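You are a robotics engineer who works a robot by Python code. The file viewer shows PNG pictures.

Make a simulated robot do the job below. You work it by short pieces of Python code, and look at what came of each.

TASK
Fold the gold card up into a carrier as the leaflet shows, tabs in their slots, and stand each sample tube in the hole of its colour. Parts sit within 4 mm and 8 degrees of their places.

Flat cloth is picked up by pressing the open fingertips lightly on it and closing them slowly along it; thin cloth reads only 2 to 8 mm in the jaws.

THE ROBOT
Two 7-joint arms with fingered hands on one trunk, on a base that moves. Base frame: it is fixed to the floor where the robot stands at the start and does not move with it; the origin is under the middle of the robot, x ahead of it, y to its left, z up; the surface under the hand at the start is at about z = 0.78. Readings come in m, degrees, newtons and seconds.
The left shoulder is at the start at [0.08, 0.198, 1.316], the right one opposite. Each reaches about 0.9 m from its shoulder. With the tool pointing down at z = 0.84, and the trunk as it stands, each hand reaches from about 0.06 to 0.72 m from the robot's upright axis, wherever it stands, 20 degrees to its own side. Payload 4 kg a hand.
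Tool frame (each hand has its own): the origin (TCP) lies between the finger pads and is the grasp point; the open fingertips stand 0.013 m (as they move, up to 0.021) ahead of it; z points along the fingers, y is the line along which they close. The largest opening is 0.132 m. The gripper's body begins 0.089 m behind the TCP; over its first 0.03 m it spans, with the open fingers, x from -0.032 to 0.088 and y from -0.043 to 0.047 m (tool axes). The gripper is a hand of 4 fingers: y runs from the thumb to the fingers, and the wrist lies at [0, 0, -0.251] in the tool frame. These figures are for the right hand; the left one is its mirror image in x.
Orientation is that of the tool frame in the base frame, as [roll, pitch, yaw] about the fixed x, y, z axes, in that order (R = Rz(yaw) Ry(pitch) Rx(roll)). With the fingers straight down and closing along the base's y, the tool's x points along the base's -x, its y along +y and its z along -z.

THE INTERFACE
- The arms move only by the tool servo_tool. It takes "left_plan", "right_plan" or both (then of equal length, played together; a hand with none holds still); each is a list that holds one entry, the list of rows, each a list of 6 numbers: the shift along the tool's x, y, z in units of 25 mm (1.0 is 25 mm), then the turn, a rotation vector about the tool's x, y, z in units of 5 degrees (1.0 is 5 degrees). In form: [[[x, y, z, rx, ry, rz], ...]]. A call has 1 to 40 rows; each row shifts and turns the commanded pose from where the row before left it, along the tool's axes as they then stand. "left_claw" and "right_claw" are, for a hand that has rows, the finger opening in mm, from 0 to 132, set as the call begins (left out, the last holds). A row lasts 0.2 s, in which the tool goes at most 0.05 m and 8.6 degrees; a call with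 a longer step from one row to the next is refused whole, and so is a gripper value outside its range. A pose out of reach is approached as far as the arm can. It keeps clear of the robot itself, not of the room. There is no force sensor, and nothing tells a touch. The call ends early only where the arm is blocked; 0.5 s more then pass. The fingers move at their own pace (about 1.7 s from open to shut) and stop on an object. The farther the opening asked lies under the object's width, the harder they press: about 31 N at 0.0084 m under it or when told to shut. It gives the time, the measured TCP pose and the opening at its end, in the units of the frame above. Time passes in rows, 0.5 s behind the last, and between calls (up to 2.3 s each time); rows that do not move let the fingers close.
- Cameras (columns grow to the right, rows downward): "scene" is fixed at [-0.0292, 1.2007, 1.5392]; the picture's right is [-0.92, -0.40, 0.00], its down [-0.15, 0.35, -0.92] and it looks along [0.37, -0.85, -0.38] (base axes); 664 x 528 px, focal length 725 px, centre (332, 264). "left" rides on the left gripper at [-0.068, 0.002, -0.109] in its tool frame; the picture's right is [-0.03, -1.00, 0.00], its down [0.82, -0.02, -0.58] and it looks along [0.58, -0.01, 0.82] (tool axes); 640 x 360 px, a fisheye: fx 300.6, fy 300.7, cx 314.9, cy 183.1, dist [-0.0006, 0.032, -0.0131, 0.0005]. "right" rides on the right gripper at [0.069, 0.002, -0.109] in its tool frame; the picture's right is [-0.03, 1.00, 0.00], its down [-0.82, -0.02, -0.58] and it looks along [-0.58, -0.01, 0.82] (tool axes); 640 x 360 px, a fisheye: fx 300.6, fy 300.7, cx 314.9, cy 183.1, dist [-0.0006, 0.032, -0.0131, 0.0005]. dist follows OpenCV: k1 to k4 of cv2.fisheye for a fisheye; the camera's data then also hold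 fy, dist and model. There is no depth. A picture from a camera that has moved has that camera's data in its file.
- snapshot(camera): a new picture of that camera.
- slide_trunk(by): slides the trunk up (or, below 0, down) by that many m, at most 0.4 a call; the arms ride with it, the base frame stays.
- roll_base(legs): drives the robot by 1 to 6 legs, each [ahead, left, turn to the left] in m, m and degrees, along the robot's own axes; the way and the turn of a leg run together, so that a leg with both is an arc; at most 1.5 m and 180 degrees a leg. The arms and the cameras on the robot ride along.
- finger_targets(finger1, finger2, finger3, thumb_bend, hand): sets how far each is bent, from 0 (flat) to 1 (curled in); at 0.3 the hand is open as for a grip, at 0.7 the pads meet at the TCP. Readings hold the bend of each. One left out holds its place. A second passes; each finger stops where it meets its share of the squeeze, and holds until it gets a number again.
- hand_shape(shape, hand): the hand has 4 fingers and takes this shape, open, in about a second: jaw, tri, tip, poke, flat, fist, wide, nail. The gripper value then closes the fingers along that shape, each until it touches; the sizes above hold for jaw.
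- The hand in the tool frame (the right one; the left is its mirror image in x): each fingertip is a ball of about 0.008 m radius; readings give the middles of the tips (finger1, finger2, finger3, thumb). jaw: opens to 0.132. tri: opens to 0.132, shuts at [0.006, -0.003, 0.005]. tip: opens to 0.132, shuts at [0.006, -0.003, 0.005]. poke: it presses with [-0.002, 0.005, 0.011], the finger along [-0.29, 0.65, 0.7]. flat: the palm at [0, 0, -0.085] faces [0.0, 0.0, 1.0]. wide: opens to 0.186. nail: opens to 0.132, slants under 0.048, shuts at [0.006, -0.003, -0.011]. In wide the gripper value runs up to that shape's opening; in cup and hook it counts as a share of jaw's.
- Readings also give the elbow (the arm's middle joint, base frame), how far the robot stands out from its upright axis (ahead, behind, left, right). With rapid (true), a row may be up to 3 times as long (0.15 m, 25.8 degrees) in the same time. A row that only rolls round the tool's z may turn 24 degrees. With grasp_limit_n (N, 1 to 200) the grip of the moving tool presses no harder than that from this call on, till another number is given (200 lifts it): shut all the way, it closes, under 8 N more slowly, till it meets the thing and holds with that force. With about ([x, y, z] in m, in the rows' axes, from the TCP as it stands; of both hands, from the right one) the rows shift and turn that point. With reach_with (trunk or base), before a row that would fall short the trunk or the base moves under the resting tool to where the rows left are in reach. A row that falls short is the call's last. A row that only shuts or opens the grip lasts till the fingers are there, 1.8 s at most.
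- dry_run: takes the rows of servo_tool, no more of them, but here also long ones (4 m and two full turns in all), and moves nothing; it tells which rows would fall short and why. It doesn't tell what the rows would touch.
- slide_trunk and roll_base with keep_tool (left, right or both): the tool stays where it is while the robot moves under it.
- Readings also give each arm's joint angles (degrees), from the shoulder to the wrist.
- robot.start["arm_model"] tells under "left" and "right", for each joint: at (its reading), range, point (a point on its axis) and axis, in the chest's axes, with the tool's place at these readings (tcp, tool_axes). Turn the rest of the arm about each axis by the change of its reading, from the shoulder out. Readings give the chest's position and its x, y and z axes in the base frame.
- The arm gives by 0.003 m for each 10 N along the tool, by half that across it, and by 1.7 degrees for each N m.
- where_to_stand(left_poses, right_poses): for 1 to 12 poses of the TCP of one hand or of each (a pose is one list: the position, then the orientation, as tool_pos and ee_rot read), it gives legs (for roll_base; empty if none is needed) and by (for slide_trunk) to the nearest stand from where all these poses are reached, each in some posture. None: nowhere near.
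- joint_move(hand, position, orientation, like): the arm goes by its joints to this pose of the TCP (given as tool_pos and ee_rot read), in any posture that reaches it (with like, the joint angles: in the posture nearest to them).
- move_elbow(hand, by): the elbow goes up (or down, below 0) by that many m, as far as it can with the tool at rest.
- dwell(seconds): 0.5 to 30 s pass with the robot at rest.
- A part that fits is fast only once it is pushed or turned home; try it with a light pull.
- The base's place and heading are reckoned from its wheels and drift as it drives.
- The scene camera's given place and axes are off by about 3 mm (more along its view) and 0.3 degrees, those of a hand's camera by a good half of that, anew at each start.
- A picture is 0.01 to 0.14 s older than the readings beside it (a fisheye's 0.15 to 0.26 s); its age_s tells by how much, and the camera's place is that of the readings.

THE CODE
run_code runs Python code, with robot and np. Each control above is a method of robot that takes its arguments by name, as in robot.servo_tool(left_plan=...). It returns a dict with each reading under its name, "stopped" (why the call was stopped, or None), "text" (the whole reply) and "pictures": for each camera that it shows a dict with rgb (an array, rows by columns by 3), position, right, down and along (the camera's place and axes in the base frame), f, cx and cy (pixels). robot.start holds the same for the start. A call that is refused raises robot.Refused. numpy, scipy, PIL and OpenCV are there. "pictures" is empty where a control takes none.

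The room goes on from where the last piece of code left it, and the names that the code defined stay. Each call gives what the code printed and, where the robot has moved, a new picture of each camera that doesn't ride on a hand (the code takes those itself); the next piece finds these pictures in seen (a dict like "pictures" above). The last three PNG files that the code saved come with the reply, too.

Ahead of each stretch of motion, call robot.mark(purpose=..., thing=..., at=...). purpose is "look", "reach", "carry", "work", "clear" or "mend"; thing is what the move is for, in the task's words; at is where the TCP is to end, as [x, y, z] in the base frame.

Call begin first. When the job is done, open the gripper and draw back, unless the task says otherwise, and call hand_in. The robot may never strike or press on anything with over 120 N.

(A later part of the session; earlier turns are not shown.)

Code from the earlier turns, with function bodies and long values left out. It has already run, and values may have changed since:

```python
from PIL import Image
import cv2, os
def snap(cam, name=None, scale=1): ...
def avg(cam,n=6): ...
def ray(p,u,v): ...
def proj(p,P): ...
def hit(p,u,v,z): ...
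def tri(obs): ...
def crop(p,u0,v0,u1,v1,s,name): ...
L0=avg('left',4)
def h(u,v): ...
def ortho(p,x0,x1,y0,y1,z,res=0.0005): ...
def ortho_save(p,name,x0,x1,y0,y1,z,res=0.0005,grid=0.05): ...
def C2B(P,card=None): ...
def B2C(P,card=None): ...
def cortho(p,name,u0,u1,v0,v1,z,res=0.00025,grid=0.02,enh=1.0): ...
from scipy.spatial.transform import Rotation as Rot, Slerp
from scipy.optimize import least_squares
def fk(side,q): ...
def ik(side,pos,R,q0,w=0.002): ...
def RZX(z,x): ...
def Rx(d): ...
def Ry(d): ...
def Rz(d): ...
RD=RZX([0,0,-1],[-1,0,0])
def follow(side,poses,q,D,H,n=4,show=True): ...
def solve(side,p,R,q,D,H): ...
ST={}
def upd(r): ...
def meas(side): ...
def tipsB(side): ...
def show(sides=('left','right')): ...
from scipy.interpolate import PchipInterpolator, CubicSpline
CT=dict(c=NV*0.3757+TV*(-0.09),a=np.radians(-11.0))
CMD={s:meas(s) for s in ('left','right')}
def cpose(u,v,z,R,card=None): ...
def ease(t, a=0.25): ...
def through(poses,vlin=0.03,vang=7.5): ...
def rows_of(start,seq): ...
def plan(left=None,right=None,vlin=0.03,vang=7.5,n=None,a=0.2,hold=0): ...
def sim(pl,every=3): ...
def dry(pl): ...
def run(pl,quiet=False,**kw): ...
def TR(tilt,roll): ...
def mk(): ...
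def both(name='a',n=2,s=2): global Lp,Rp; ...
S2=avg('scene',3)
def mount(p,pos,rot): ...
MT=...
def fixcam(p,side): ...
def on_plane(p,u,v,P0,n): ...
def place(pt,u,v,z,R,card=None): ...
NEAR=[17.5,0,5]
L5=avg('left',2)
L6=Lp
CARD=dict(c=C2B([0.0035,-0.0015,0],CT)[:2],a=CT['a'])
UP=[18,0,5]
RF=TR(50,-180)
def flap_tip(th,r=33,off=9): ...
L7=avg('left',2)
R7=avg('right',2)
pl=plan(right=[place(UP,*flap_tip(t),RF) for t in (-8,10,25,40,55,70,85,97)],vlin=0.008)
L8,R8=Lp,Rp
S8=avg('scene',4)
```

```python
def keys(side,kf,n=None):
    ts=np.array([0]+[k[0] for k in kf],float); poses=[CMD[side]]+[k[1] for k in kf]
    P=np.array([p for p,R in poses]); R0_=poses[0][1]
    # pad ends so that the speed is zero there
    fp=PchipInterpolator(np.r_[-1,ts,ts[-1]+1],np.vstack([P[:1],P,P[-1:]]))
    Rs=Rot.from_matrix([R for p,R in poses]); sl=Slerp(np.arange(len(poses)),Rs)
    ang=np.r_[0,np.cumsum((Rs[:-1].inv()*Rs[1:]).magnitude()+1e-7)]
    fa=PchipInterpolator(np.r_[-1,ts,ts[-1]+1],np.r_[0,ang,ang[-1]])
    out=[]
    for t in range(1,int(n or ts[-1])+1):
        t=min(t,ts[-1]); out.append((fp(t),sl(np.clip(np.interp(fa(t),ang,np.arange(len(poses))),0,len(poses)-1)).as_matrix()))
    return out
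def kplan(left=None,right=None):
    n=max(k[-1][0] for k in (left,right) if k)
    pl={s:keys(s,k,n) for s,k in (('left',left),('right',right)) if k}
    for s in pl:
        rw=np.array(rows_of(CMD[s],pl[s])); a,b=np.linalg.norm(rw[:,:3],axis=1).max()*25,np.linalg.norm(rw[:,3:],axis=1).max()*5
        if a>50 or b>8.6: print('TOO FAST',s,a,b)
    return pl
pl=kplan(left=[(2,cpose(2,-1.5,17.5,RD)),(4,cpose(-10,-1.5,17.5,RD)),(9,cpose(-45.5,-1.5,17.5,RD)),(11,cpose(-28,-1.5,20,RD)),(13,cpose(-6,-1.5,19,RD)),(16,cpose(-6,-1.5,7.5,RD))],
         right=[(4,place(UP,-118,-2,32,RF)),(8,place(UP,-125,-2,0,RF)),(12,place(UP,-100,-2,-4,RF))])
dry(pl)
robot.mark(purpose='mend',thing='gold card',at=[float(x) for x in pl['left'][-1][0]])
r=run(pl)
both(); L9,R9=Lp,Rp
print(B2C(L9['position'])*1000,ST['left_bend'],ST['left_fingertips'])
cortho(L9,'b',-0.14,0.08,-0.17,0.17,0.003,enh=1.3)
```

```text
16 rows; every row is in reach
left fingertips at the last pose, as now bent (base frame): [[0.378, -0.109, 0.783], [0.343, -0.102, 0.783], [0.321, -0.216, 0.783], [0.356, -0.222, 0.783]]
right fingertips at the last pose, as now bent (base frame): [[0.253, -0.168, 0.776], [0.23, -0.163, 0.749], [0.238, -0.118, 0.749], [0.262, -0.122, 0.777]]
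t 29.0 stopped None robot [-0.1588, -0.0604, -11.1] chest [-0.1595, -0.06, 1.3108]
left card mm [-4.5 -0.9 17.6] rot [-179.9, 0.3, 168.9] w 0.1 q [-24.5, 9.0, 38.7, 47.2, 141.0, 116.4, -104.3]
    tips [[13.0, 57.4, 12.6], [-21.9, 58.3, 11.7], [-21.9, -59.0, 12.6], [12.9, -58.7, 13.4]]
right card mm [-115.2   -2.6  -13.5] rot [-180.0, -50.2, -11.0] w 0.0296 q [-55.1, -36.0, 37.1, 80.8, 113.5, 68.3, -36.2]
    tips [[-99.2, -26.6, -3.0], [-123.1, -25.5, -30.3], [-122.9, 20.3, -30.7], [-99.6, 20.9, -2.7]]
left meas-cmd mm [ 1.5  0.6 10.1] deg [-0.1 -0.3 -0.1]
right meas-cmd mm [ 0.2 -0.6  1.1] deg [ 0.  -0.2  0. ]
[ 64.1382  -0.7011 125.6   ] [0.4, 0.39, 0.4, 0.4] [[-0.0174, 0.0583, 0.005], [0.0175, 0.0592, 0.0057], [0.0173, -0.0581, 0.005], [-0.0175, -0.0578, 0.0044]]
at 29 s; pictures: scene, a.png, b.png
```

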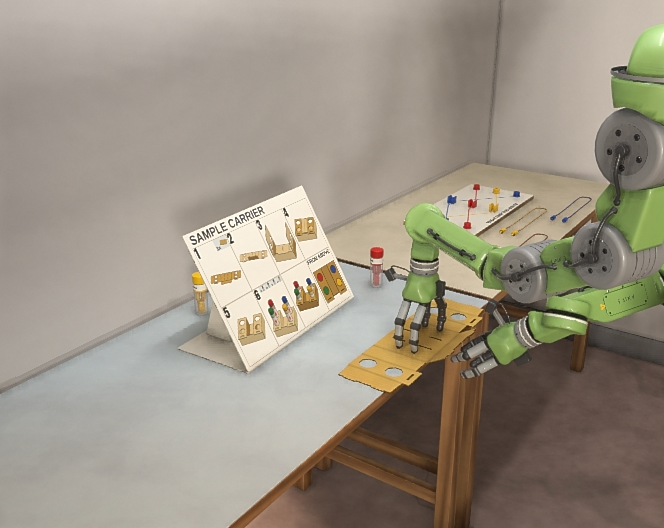

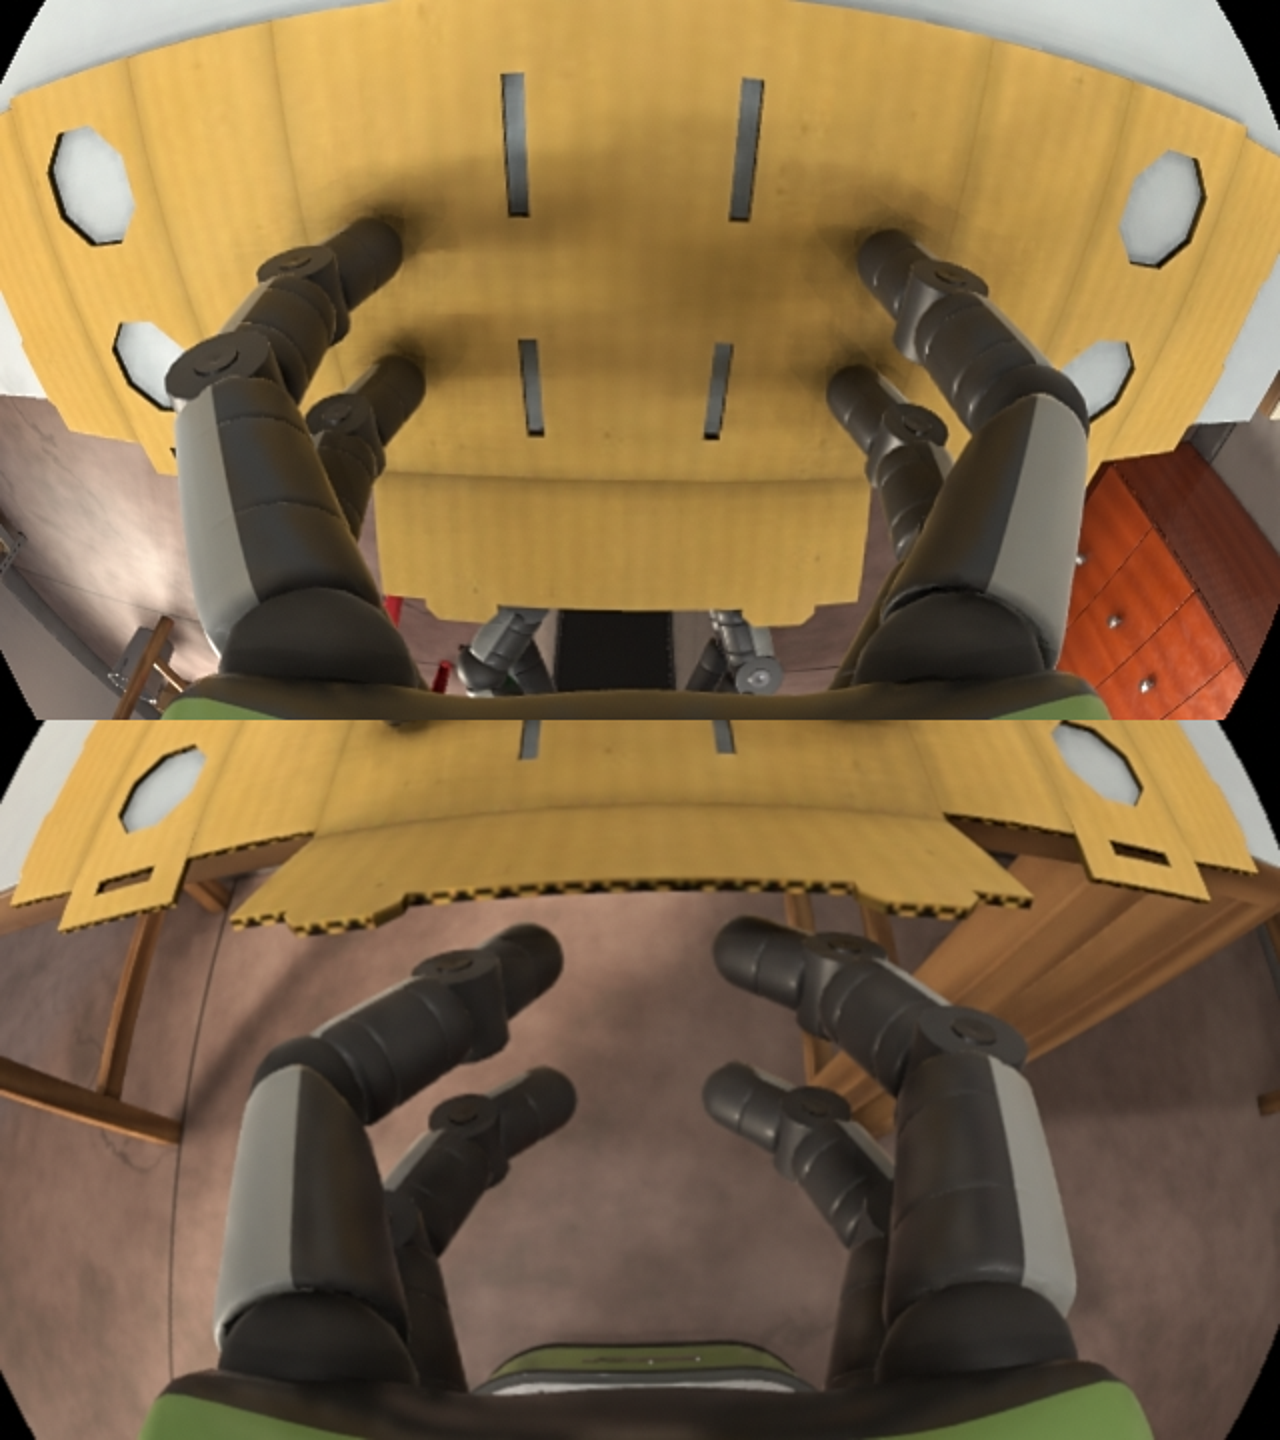

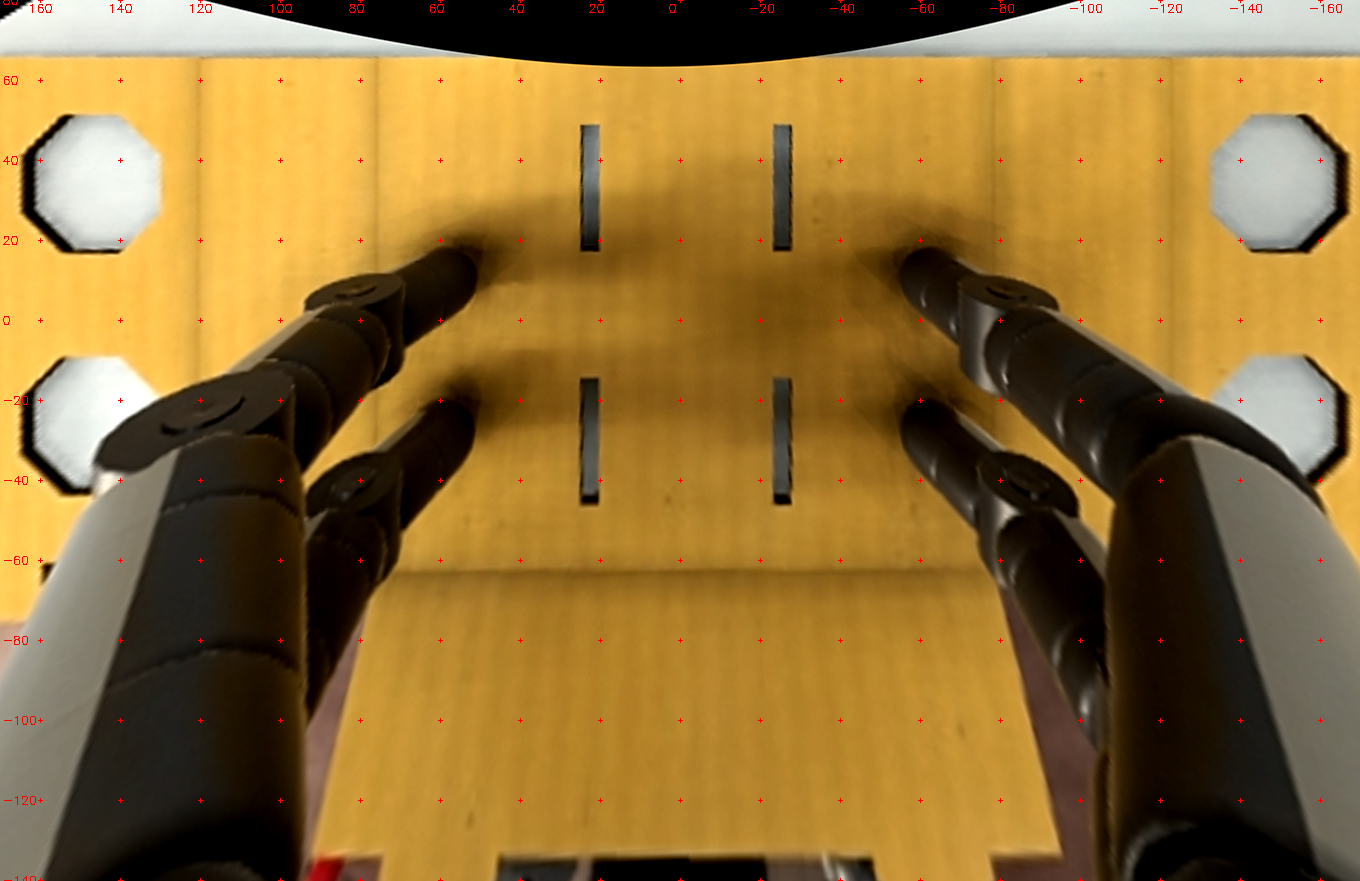

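```python
CARD=dict(c=C2B([0.0008,-0.0013,0])[:2],a=CARD['a'])
def flap_tip(th,r=33,off=9):
    t=np.radians(th); return (-63.2-r*np.cos(t)-off*np.sin(t), 0, 3.5+r*np.sin(t)-off*np.cos(t))
pl=plan(right=[place(UP,*flap_tip(t,r_),RF) for t,r_ in ((22,32),(40,32),(58,33),(75,34))],vlin=0.007)
robot.mark(purpose='work',thing='front flap of the gold card',at=[float(x) for x in pl['right'][-1][0]])
r=run(pl); show(('left',))
both(); L10,R10=Lp,Rp
cortho(L10,'b',-0.14,0.08,-0.17,0.17,0.003,enh=1.3)
```

```text
t 31.1 stopped None robot [-0.1587, -0.0604, -11.1] chest [-0.1594, -0.0611, 1.3093]
right card mm [-96.2  -0.6  23. ] rot [179.9, -49.9, -10.9] w 0.0299 q [-51.5, -37.5, 41.6, 83.9, 116.8, 70.7, -45.2]
    tips [[-81.0, -22.6, 34.0], [-104.2, -23.5, 6.2], [-103.9, 22.3, 5.8], [-80.5, 23.0, 33.7]]
right meas-cmd mm [-0.1 -0.6 -0.4] deg [-0.1  0.1  0. ]
t 31.1 stopped None robot [-0.1587, -0.0604, -11.1] chest [-0.1594, -0.0611, 1.3093]
left card mm [-4.   0.4 16.9] rot [180.0, 0.4, 169.1] w 0.1007 q [-24.4, 9.3, 38.6, 47.0, 141.1, 116.2, -104.2]
    tips [[13.4, 58.7, 12.0], [-21.9, 58.5, 12.1], [-21.1, -57.8, 11.8], [13.7, -57.4, 12.6]]
at 31 s; pictures: scene, a.png, b.png
```

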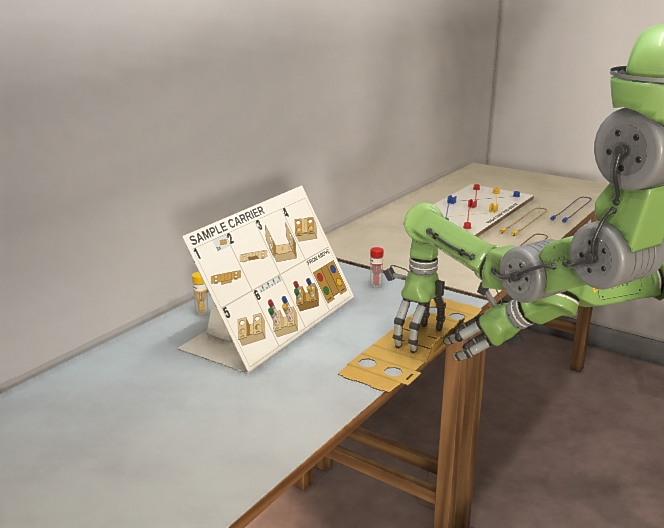

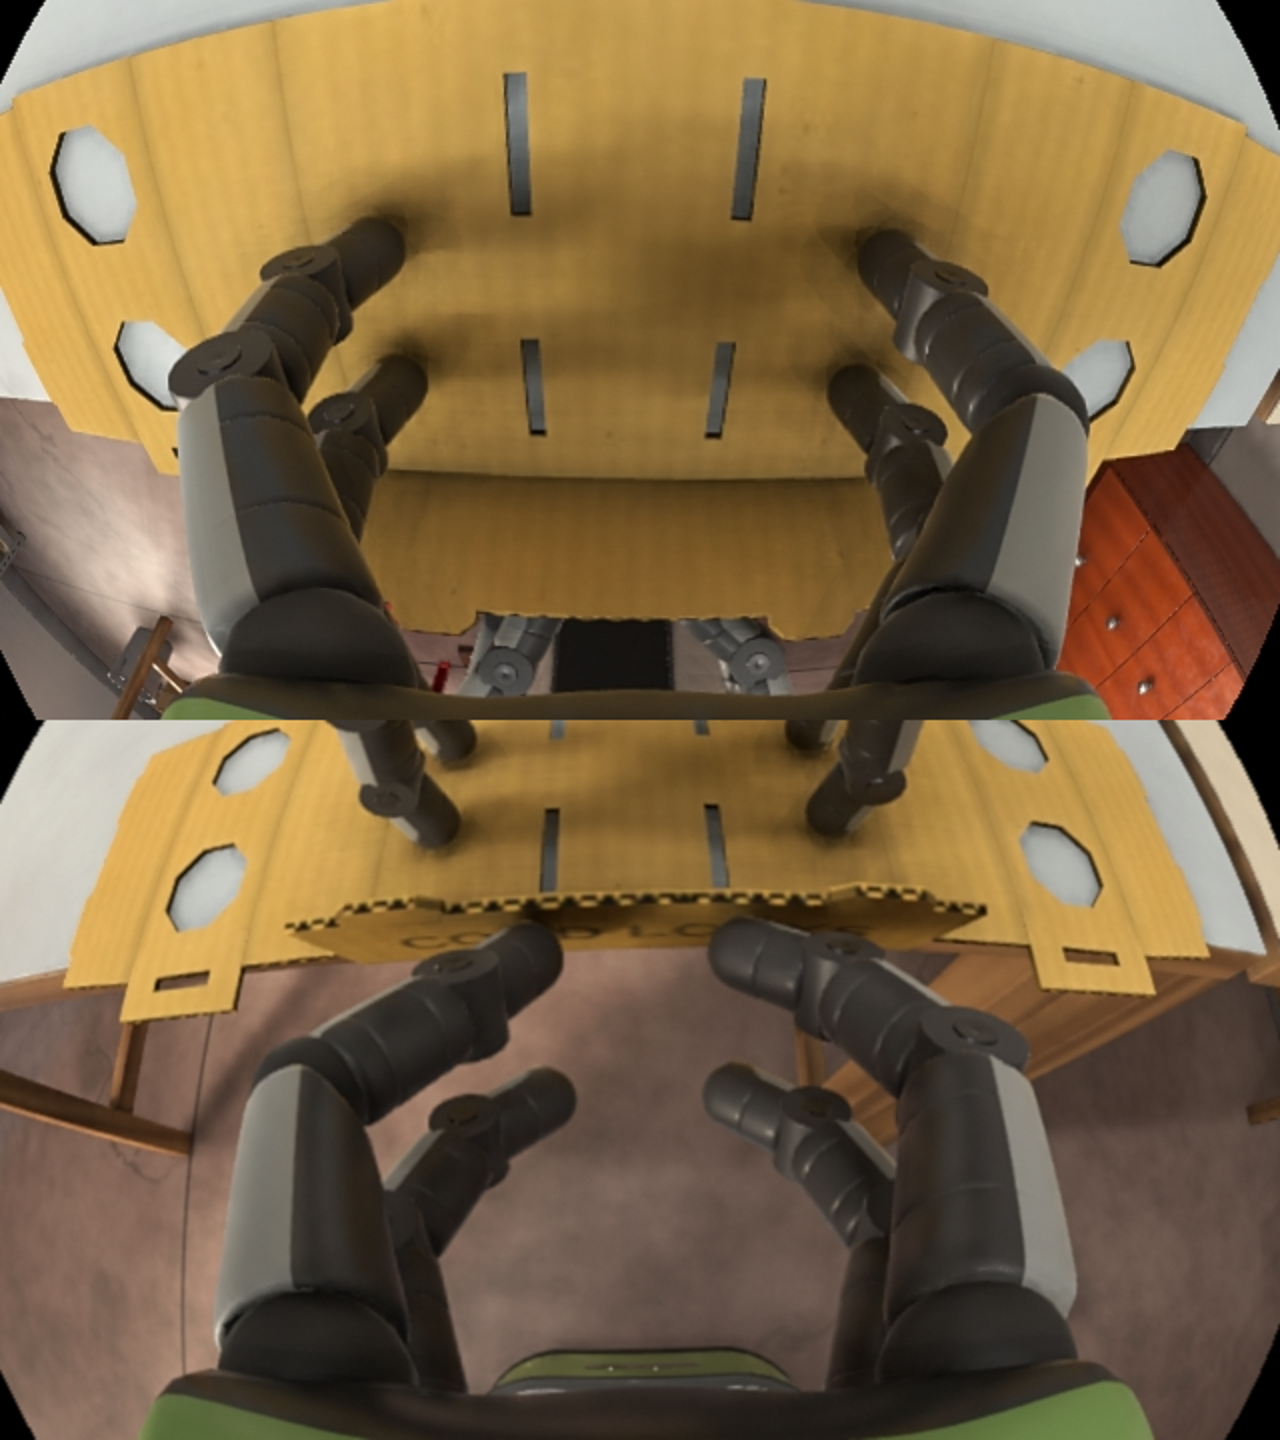

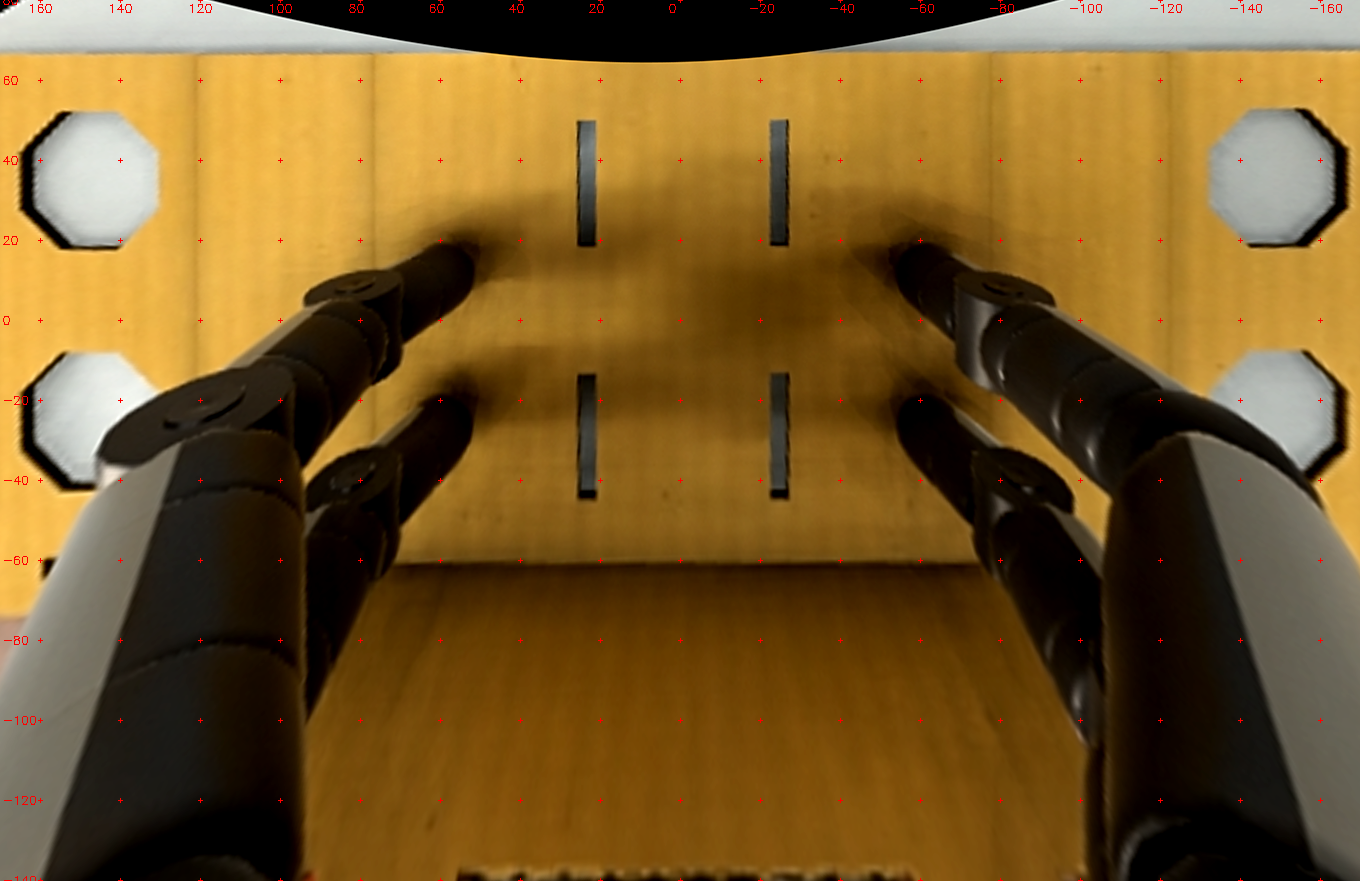

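```python
pl=plan(right=[place(UP,*flap_tip(t,r_),RF) for t,r_ in ((89,34),(103,33))],vlin=0.006)
r=run(pl)
L11=avg('left',2); R11=avg('right',2)
pl=plan(right=[place(UP,*flap_tip(t,r_),RF) for t,r_ in ((85,33),(66,33))],vlin=0.008)
r=run(pl)
both(); L12,R12=Lp,Rp
crop(R11,100,20,540,160,3,'b'); crop(R12,100,20,540,160,3,'c')
```

```text
t 32.5 stopped None robot [-0.1587, -0.0604, -11.1] chest [-0.1595, -0.0613, 1.3093]
right card mm [-78.9   0.3  28. ] rot [-180.0, -50.1, -11.2] w 0.0293 q [-48.9, -35.7, 42.0, 82.7, 118.5, 69.3, -47.5]
    tips [[-63.6, -22.7, 39.4], [-86.9, -22.6, 11.2], [-86.5, 23.2, 10.8], [-62.3, 22.8, 39.6]]
right meas-cmd mm [1.  0.3 0.9] deg [-0.  -0.1 -0.2]
t 33.8 stopped None robot [-0.1587, -0.0604, -11.1] chest [-0.1591, -0.0615, 1.3093]
right card mm [-98.7  -0.5  18.9] rot [180.0, -50.2, -10.9] w 0.031 q [-52.3, -37.5, 41.1, 83.7, 116.0, 70.6, -43.9]
    tips [[-83.4, -23.7, 29.4], [-106.6, -23.5, 2.1], [-106.4, 22.3, 1.7], [-82.3, 22.1, 30.6]]
right meas-cmd mm [ 1.5 -0.5 -0.5] deg [ 0.  -0.2  0.1]
at 34 s; pictures: scene, a.png, b.png, c.png
```

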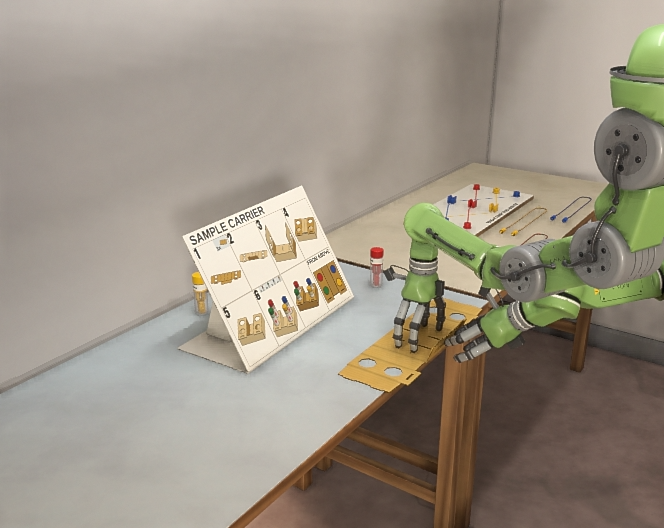

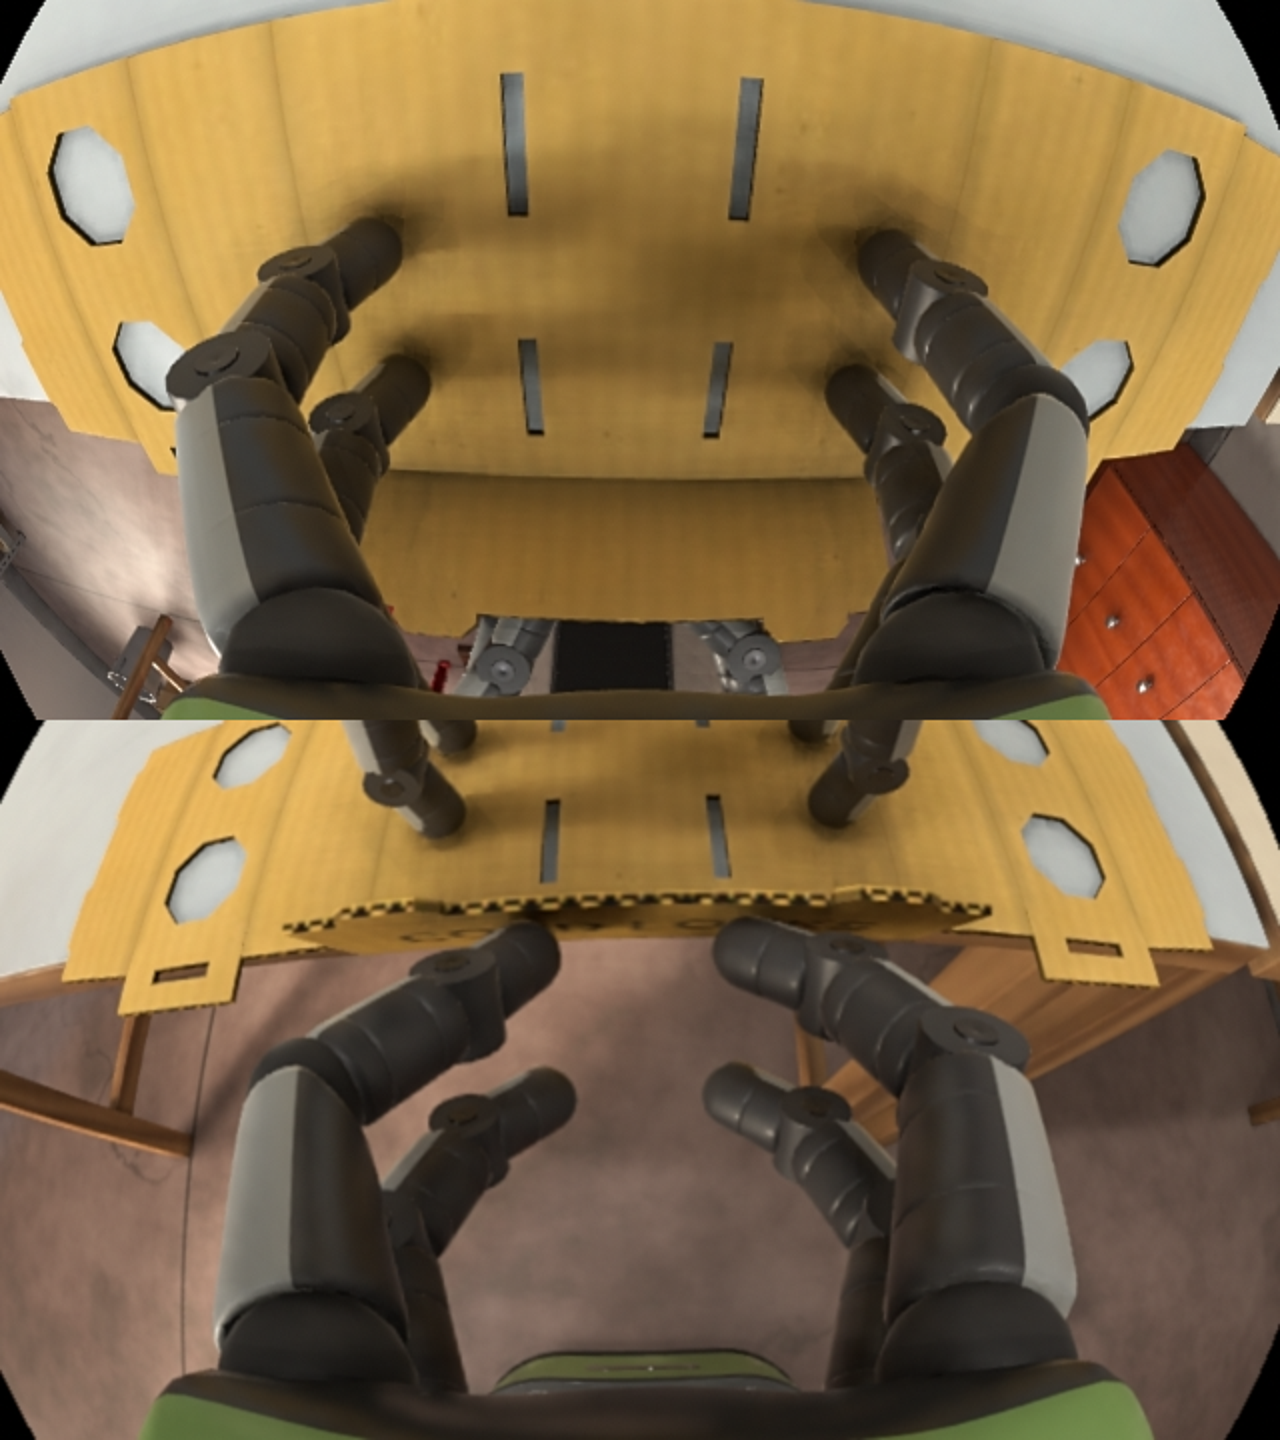

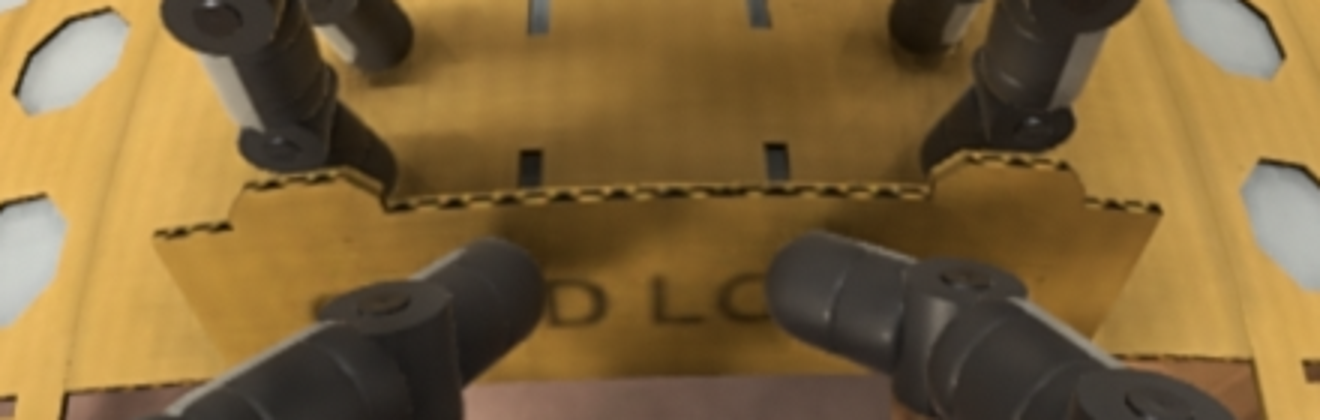

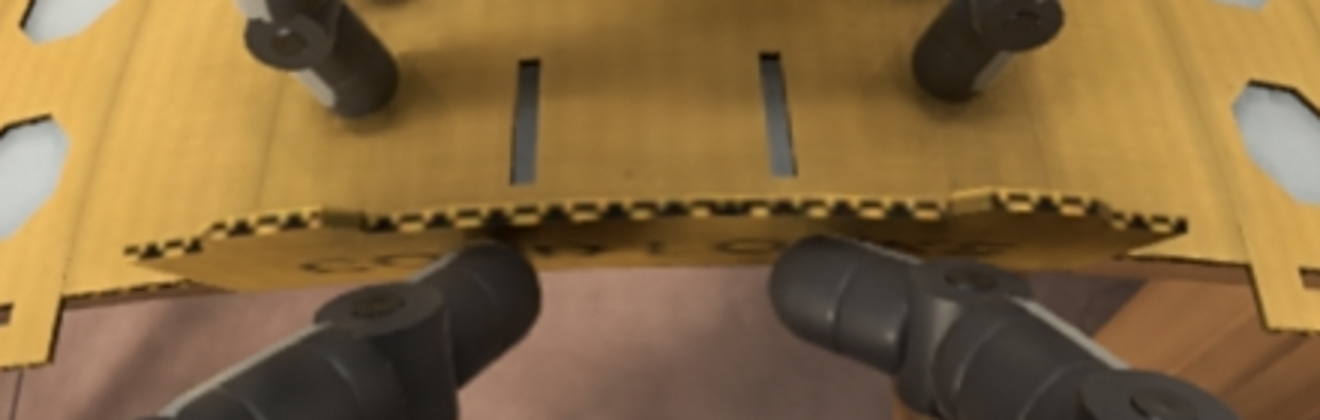

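```python
HB=77.1; WH=44.4; TW=53.1; IL=43.0; UH=-64.0; UR=64.5; FL=42.5; TH=2.3; ZM=2.6
def frames(st):
    """panel frames in card mm: origin, along (away from hinge), side axis, inner normal"""
    F={}; t=np.radians(st['F'])
    F['base']=(np.array([0,0,ZM]),np.array([0,1.,0]),np.array([1.,0,0]),np.array([0,0,1.]))
    F['F']=(np.array([UH,0,ZM]),np.array([-np.cos(t),0,np.sin(t)]),np.array([0,1.,0]),np.array([np.sin(t),0,np.cos(t)]))
    for s,sg in (('L',1),('R',-1)):
        o=np.array([0,sg*HB,ZM]); t=0
        for i,ln in enumerate((WH,TW,IL)):
            t+=np.radians(st[s+str(i+1)]); d=np.array([0,sg*np.cos(t),np.sin(t)]); n=np.array([0,-sg*np.sin(t),np.cos(t)])
            F[s+str(i+1)]=(o,d,np.array([1.,0,0]),n); o=o+ln*d
    return F
def rect(a0,a1,b0,b1): return [(a0,b0),(a1,b0),(a1,b1),(a0,b1),(a0,b0)]
def octa(a,b,r=17.45/np.cos(np.pi/8)): return [(a+r*np.cos(np.pi/8+i*np.pi/4),b+r*np.sin(np.pi/8+i*np.pi/4)) for i in range(9)]
OUT={'base':[rect(-HB,HB,UH,UR)]+[rect(v-2.3,v+2.3,u0,u1) for v in (24.1,-24.1) for u0,u1 in ((16,47.5),(-47.5,-16))],
 'F':[[(0,HB),(FL,HB),(FL,63),(FL+3.3,62.5),(49.8,58.7),(49.8,41.7),(FL+3.3,38.5),(FL,38),(FL,-38),(FL+3.3,-38.5),(49.8,-41.7),(49.8,-58.7),(FL+3.3,-62.5),(FL,-63),(FL,-HB),(0,-HB)]],
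 '1':[rect(0,WH,-61.8,UR)],
 '2':[rect(0,TW,-75.8,UR),rect(13,38.9,-66.2,-61.4),octa(26.9,32.8),octa(26.9,-27.7)],
 '3':[[(0,-61),(IL,-58.5),(IL,-45.5),(IL+3,-43),(IL+3,-20),(IL,-17.5),(IL,17.5),(IL+3,20),(IL+3,43),(IL,45.5),(IL,59),(0,62)]]}
def ppt(F,k,a,b,side=1):
    o,d,e,n=F[k]; return o+np.multiply.outer(a,d)+np.multiply.outer(b,e)+side*TH/2*n
def wire(st,panels=None,sides=(1,-1)):
    F=frames(st); out=[]
    for k in panels or F:
        for poly in OUT[k if k in OUT else k[1]]:
            poly=np.array(poly); pts=np.vstack([np.linspace(poly[i],poly[i+1],max(2,int(np.linalg.norm(poly[i+1]-poly[i])/4)+1)) for i in range(len(poly)-1)])
            for sd in sides: out.append((k,sd,ppt(F,k,pts[:,0],pts[:,1],sd)))
    return out
def toB(P,st):
    P=np.asarray(P,float); Rr=Rot.from_euler('xyz',[st.get('rx',0),st.get('ry',0),st.get('rz',0)],degrees=True).as_matrix()
    return C2B((P@Rr.T+np.array([st.get('u',0),st.get('v',0),st.get('z',0)]))/1000.)
def overlay(p,st,name,box=None,s=2,panels=None,sides=(1,)):
    box=box or (0,0,p['rgb'].shape[1],p['rgb'].shape[0])
    im=np.array(Image.fromarray(p['rgb']).crop(box).resize(((box[2]-box[0])*s,(box[3]-box[1])*s),Image.BICUBIC))
    for k,sd,P in wire(st,panels,sides):
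        uv=(proj(p,toB(P,st))+0.5-np.array(box[:2]))*s-0.5
        cv2.polylines(im,[np.round(uv*16).astype(np.int32)],False,(0,0,255) if sd>0 else (255,0,0),1,cv2.LINE_AA,4)
    if name: Image.fromarray(im).save(name+'.png')
    return im
def fit(st,obs,free,prior=None):
    """obs: (cam, panel, a, b, side, u, v) in native pixels"""
    def f(x):
        s=dict(st); s.update(zip(free,x)); F=frames(s)
        r=np.concatenate([proj(p,toB(ppt(F,k,a,b,sd),s))-np.array([u,v]) for p,k,a,b,sd,u,v in obs])
        return np.r_[r,[(s[k]-st.get(k,0))/w for k,w in (prior or {}).items()]]
    so=least_squares(f,[st.get(k,0) for k in free]); s=dict(st); s.update(zip(free,[round(float(x),2) for x in so.x]))
    print({k:s[k] for k in free},'rms px %.2f'%np.sqrt(np.mean(so.fun**2)))
    return s
S=dict(F=69,L1=0,L2=0,L3=0,R1=0,R2=0,R3=0)
def c3(u,v,x0=100,y0=20,s=3): return (x0+(u+.5)/s-.5,y0+(v+.5)/s-.5)
obs=[(R12,'base',24.1,-16,1,*c3(529,60)),(R12,'base',-24.1,-16,1,*c3(769,53)),(R12,'base',24.1,-47.5,1,*c3(522,184)),(R12,'base',-24.1,-47.5,1,*c3(784,176)),
     (R12,'L2',0,-75.8,1,*h(235,998-720)),(R12,'L2',TW,-75.8,1,*h(119,1013-720)),(R12,'R2',0,-75.8,1,*h(1045,977-720)),(R12,'R2',TW,-75.8,1,*h(1158,983-720)),
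     (R12,'F',FL,HB,0,*c3(126,254)),(R12,'F',FL,-HB,0,*c3(1187,226))]
s12=fit(S,obs,['u','v','z','rz','rx','ry','F'])
overlay(R12,s12,'a',(20,0,620,180),3,sides=(1,-1))
s11=dict(s12); s11=fit(s11,[(R11,'F',FL,HB,0,*c3(155,237)),(R11,'F',FL,-HB,0,*c3(1162,209)),(R11,'base',24.1,-16,1,*c3(532,149)),(R11,'base',-24.1,-16,1,*c3(776,142))],['u','v','F'])
overlay(R11,s11,'b',(20,0,620,180),3,sides=(1,-1))
overlay(L12,S,'c')
```

```text
{'u': 3.26, 'v': -2.5, 'z': 1.33, 'rz': 0.21, 'rx': -0.24, 'ry': 0.23, 'F': 68.85} rms px 0.41
{'u': 4.68, 'v': -0.95, 'F': 102.04} rms px 0.28
at 34 s; pictures: a.png, b.png, c.png
```

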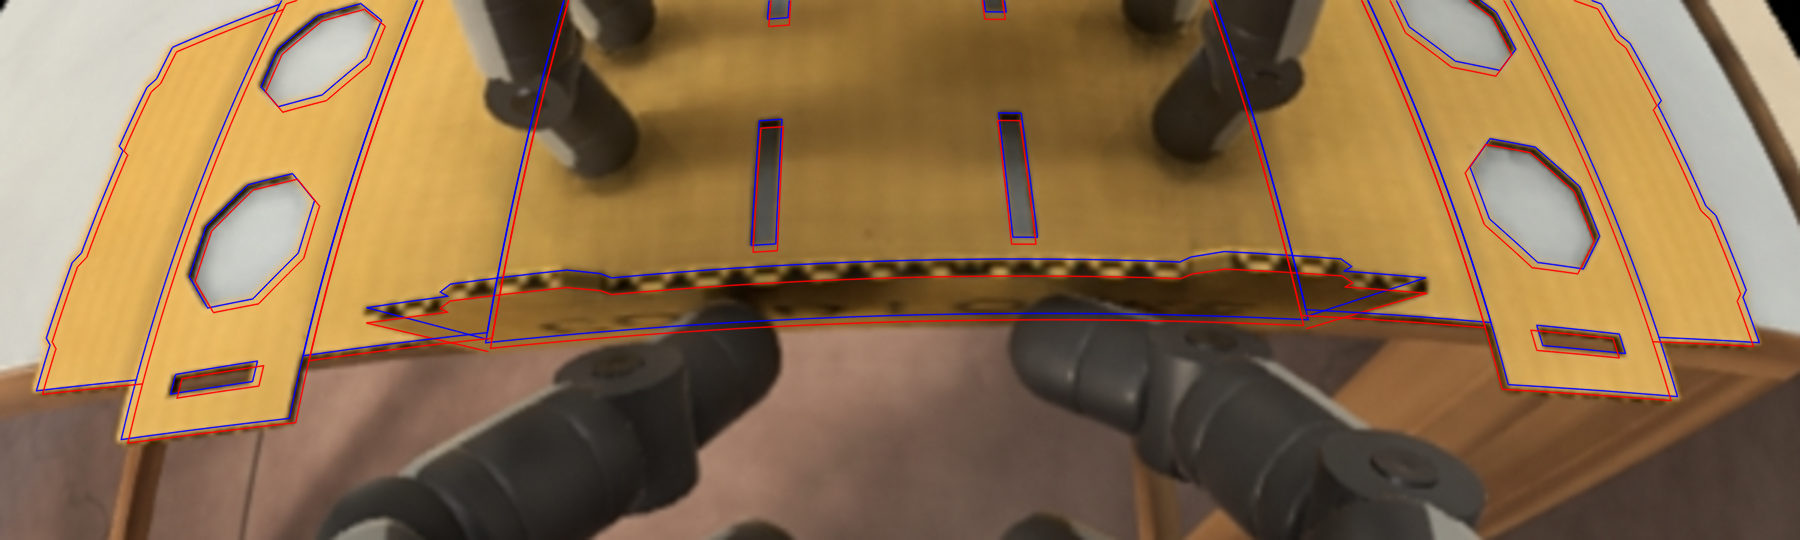

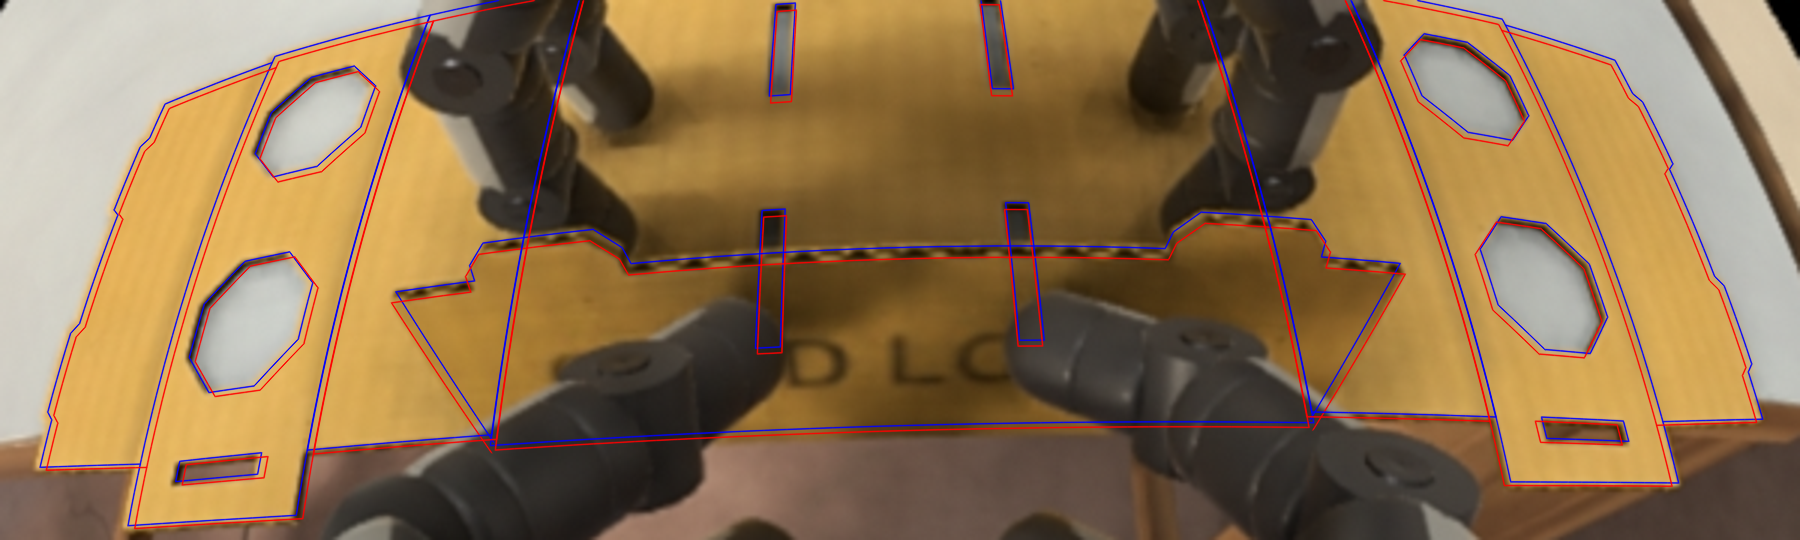

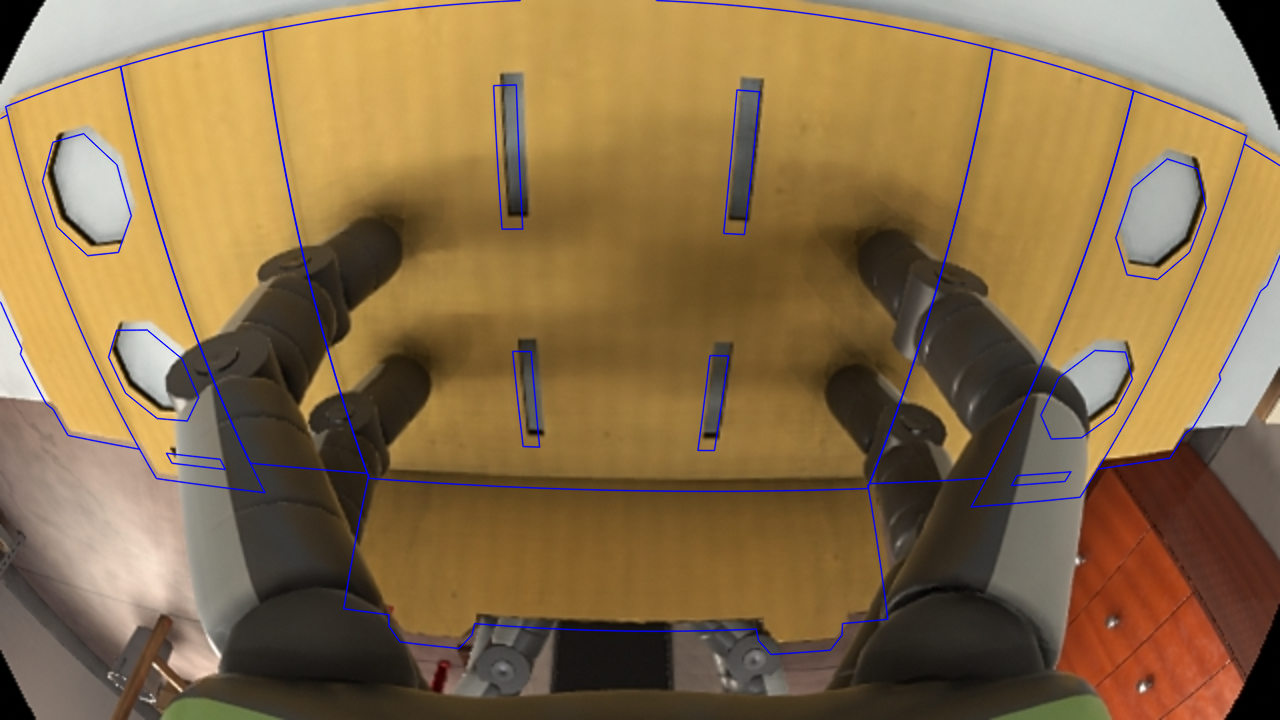

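```python
def toolcam(side):
    t,A=MT[side]; p=dict(L0); p['position']=t; p['right'],p['down'],p['along']=A.T; return p
TCL,TCR=toolcam('left'),toolcam('right')
def onx(p,u,v,x):
    d=ray(p,*h(u,v))[0]; return np.round((p['position']+d*(x/1000-p['position'][0])/d[0])*1000,1)
for x in (28,30):
    print('x',x)
    print(' R30 dip',onx(TCR,452,245,x),onx(TCR,843,227,x),'pip',onx(TCR,972,312,x),'tips',onx(TCR,527,236,18),onx(TCR,745,233,18))
    print(' L100 dip',onx(TCL,295,263,-x),onx(TCL,943,275,-x),'pip',onx(TCL,215,358,-x),'tips',onx(TCL,370,250,-18),onx(TCL,888,262,-18))
    print(' L132 dip',onx(TCL,266,263,-x),onx(TCL,988,280,-x),'pip',onx(TCL,229,355,-x),'tips',onx(TCL,310,252,-18),onx(TCL,950,266,-18))
# triangulate the right hand's upper discs as the left camera sees them
P,R=meas('right')
for l,r_ in (((755,659),(972,312)),):
    X,e=tri([(fixcam(L12,'left'),*h(*l)),(fixcam(R12,'right'),*h(*r_))]); print(np.round(R.T@(X-P)*1000,1),e)
P,R=meas('left')
for l,r_ in (((335,413),(392,789-720)),((913,423),(885,775-720))):
    print(onx(TCL,*l,7))
    d=ray(fixcam(R12,'right'),*h(*r_))[0]; o=R.T@(fixcam(R12,'right')['position']-P); d=R.T@d; print(np.round((o+d*(0.029-o[0])/d[0])*1000,1))
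crop(S2,350,235,450,345,10,'a')
```

```text
x 28
 R30 dip [ 28.  -32.8  -9.8] [28.  41.  -4.6] pip [ 28.   52.5 -37. ] tips [ 18.  -23.7  16.6] [18.  25.5 15.6]
 L100 dip [-28.   60.1 -21.1] [-28.  -54.8 -20.8] pip [-28.   58.4 -50.8] tips [-18.   57.7   5.7] [-18.  -56.5   5.3]
 L132 dip [-28.   66.9 -20.5] [-28.  -64.6 -21.2] pip [-28.   56.3 -50. ] tips [-18.   73.3   5.9] [-18.  -73.1   5.9]
x 30
 R30 dip [ 30.  -31.2 -14.6] [30.  39.1 -9.5] pip [ 30.   50.1 -40.4] tips [ 18.  -23.7  16.6] [18.  25.5 15.6]
 L100 dip [-30.   57.3 -25.4] [-30.  -52.1 -25.1] pip [-30.   55.6 -53.6] tips [-18.   57.7   5.7] [-18.  -56.5   5.3]
 L132 dip [-30.   63.7 -24.8] [-30.  -61.4 -25.5] pip [-30.   53.6 -52.8] tips [-18.   73.3   5.9] [-18.  -73.1   5.9]
[ 17.5  50.9 -21.8] [0.011175262535890865, 0.011175262535890969]
[  7.   61.6 -20.3]
[ 29.   59.1 -20.6]
[  7.  -59.9 -19.9]
[ 29.  -62.9 -22.1]
at 34 s; pictures: a.png
```

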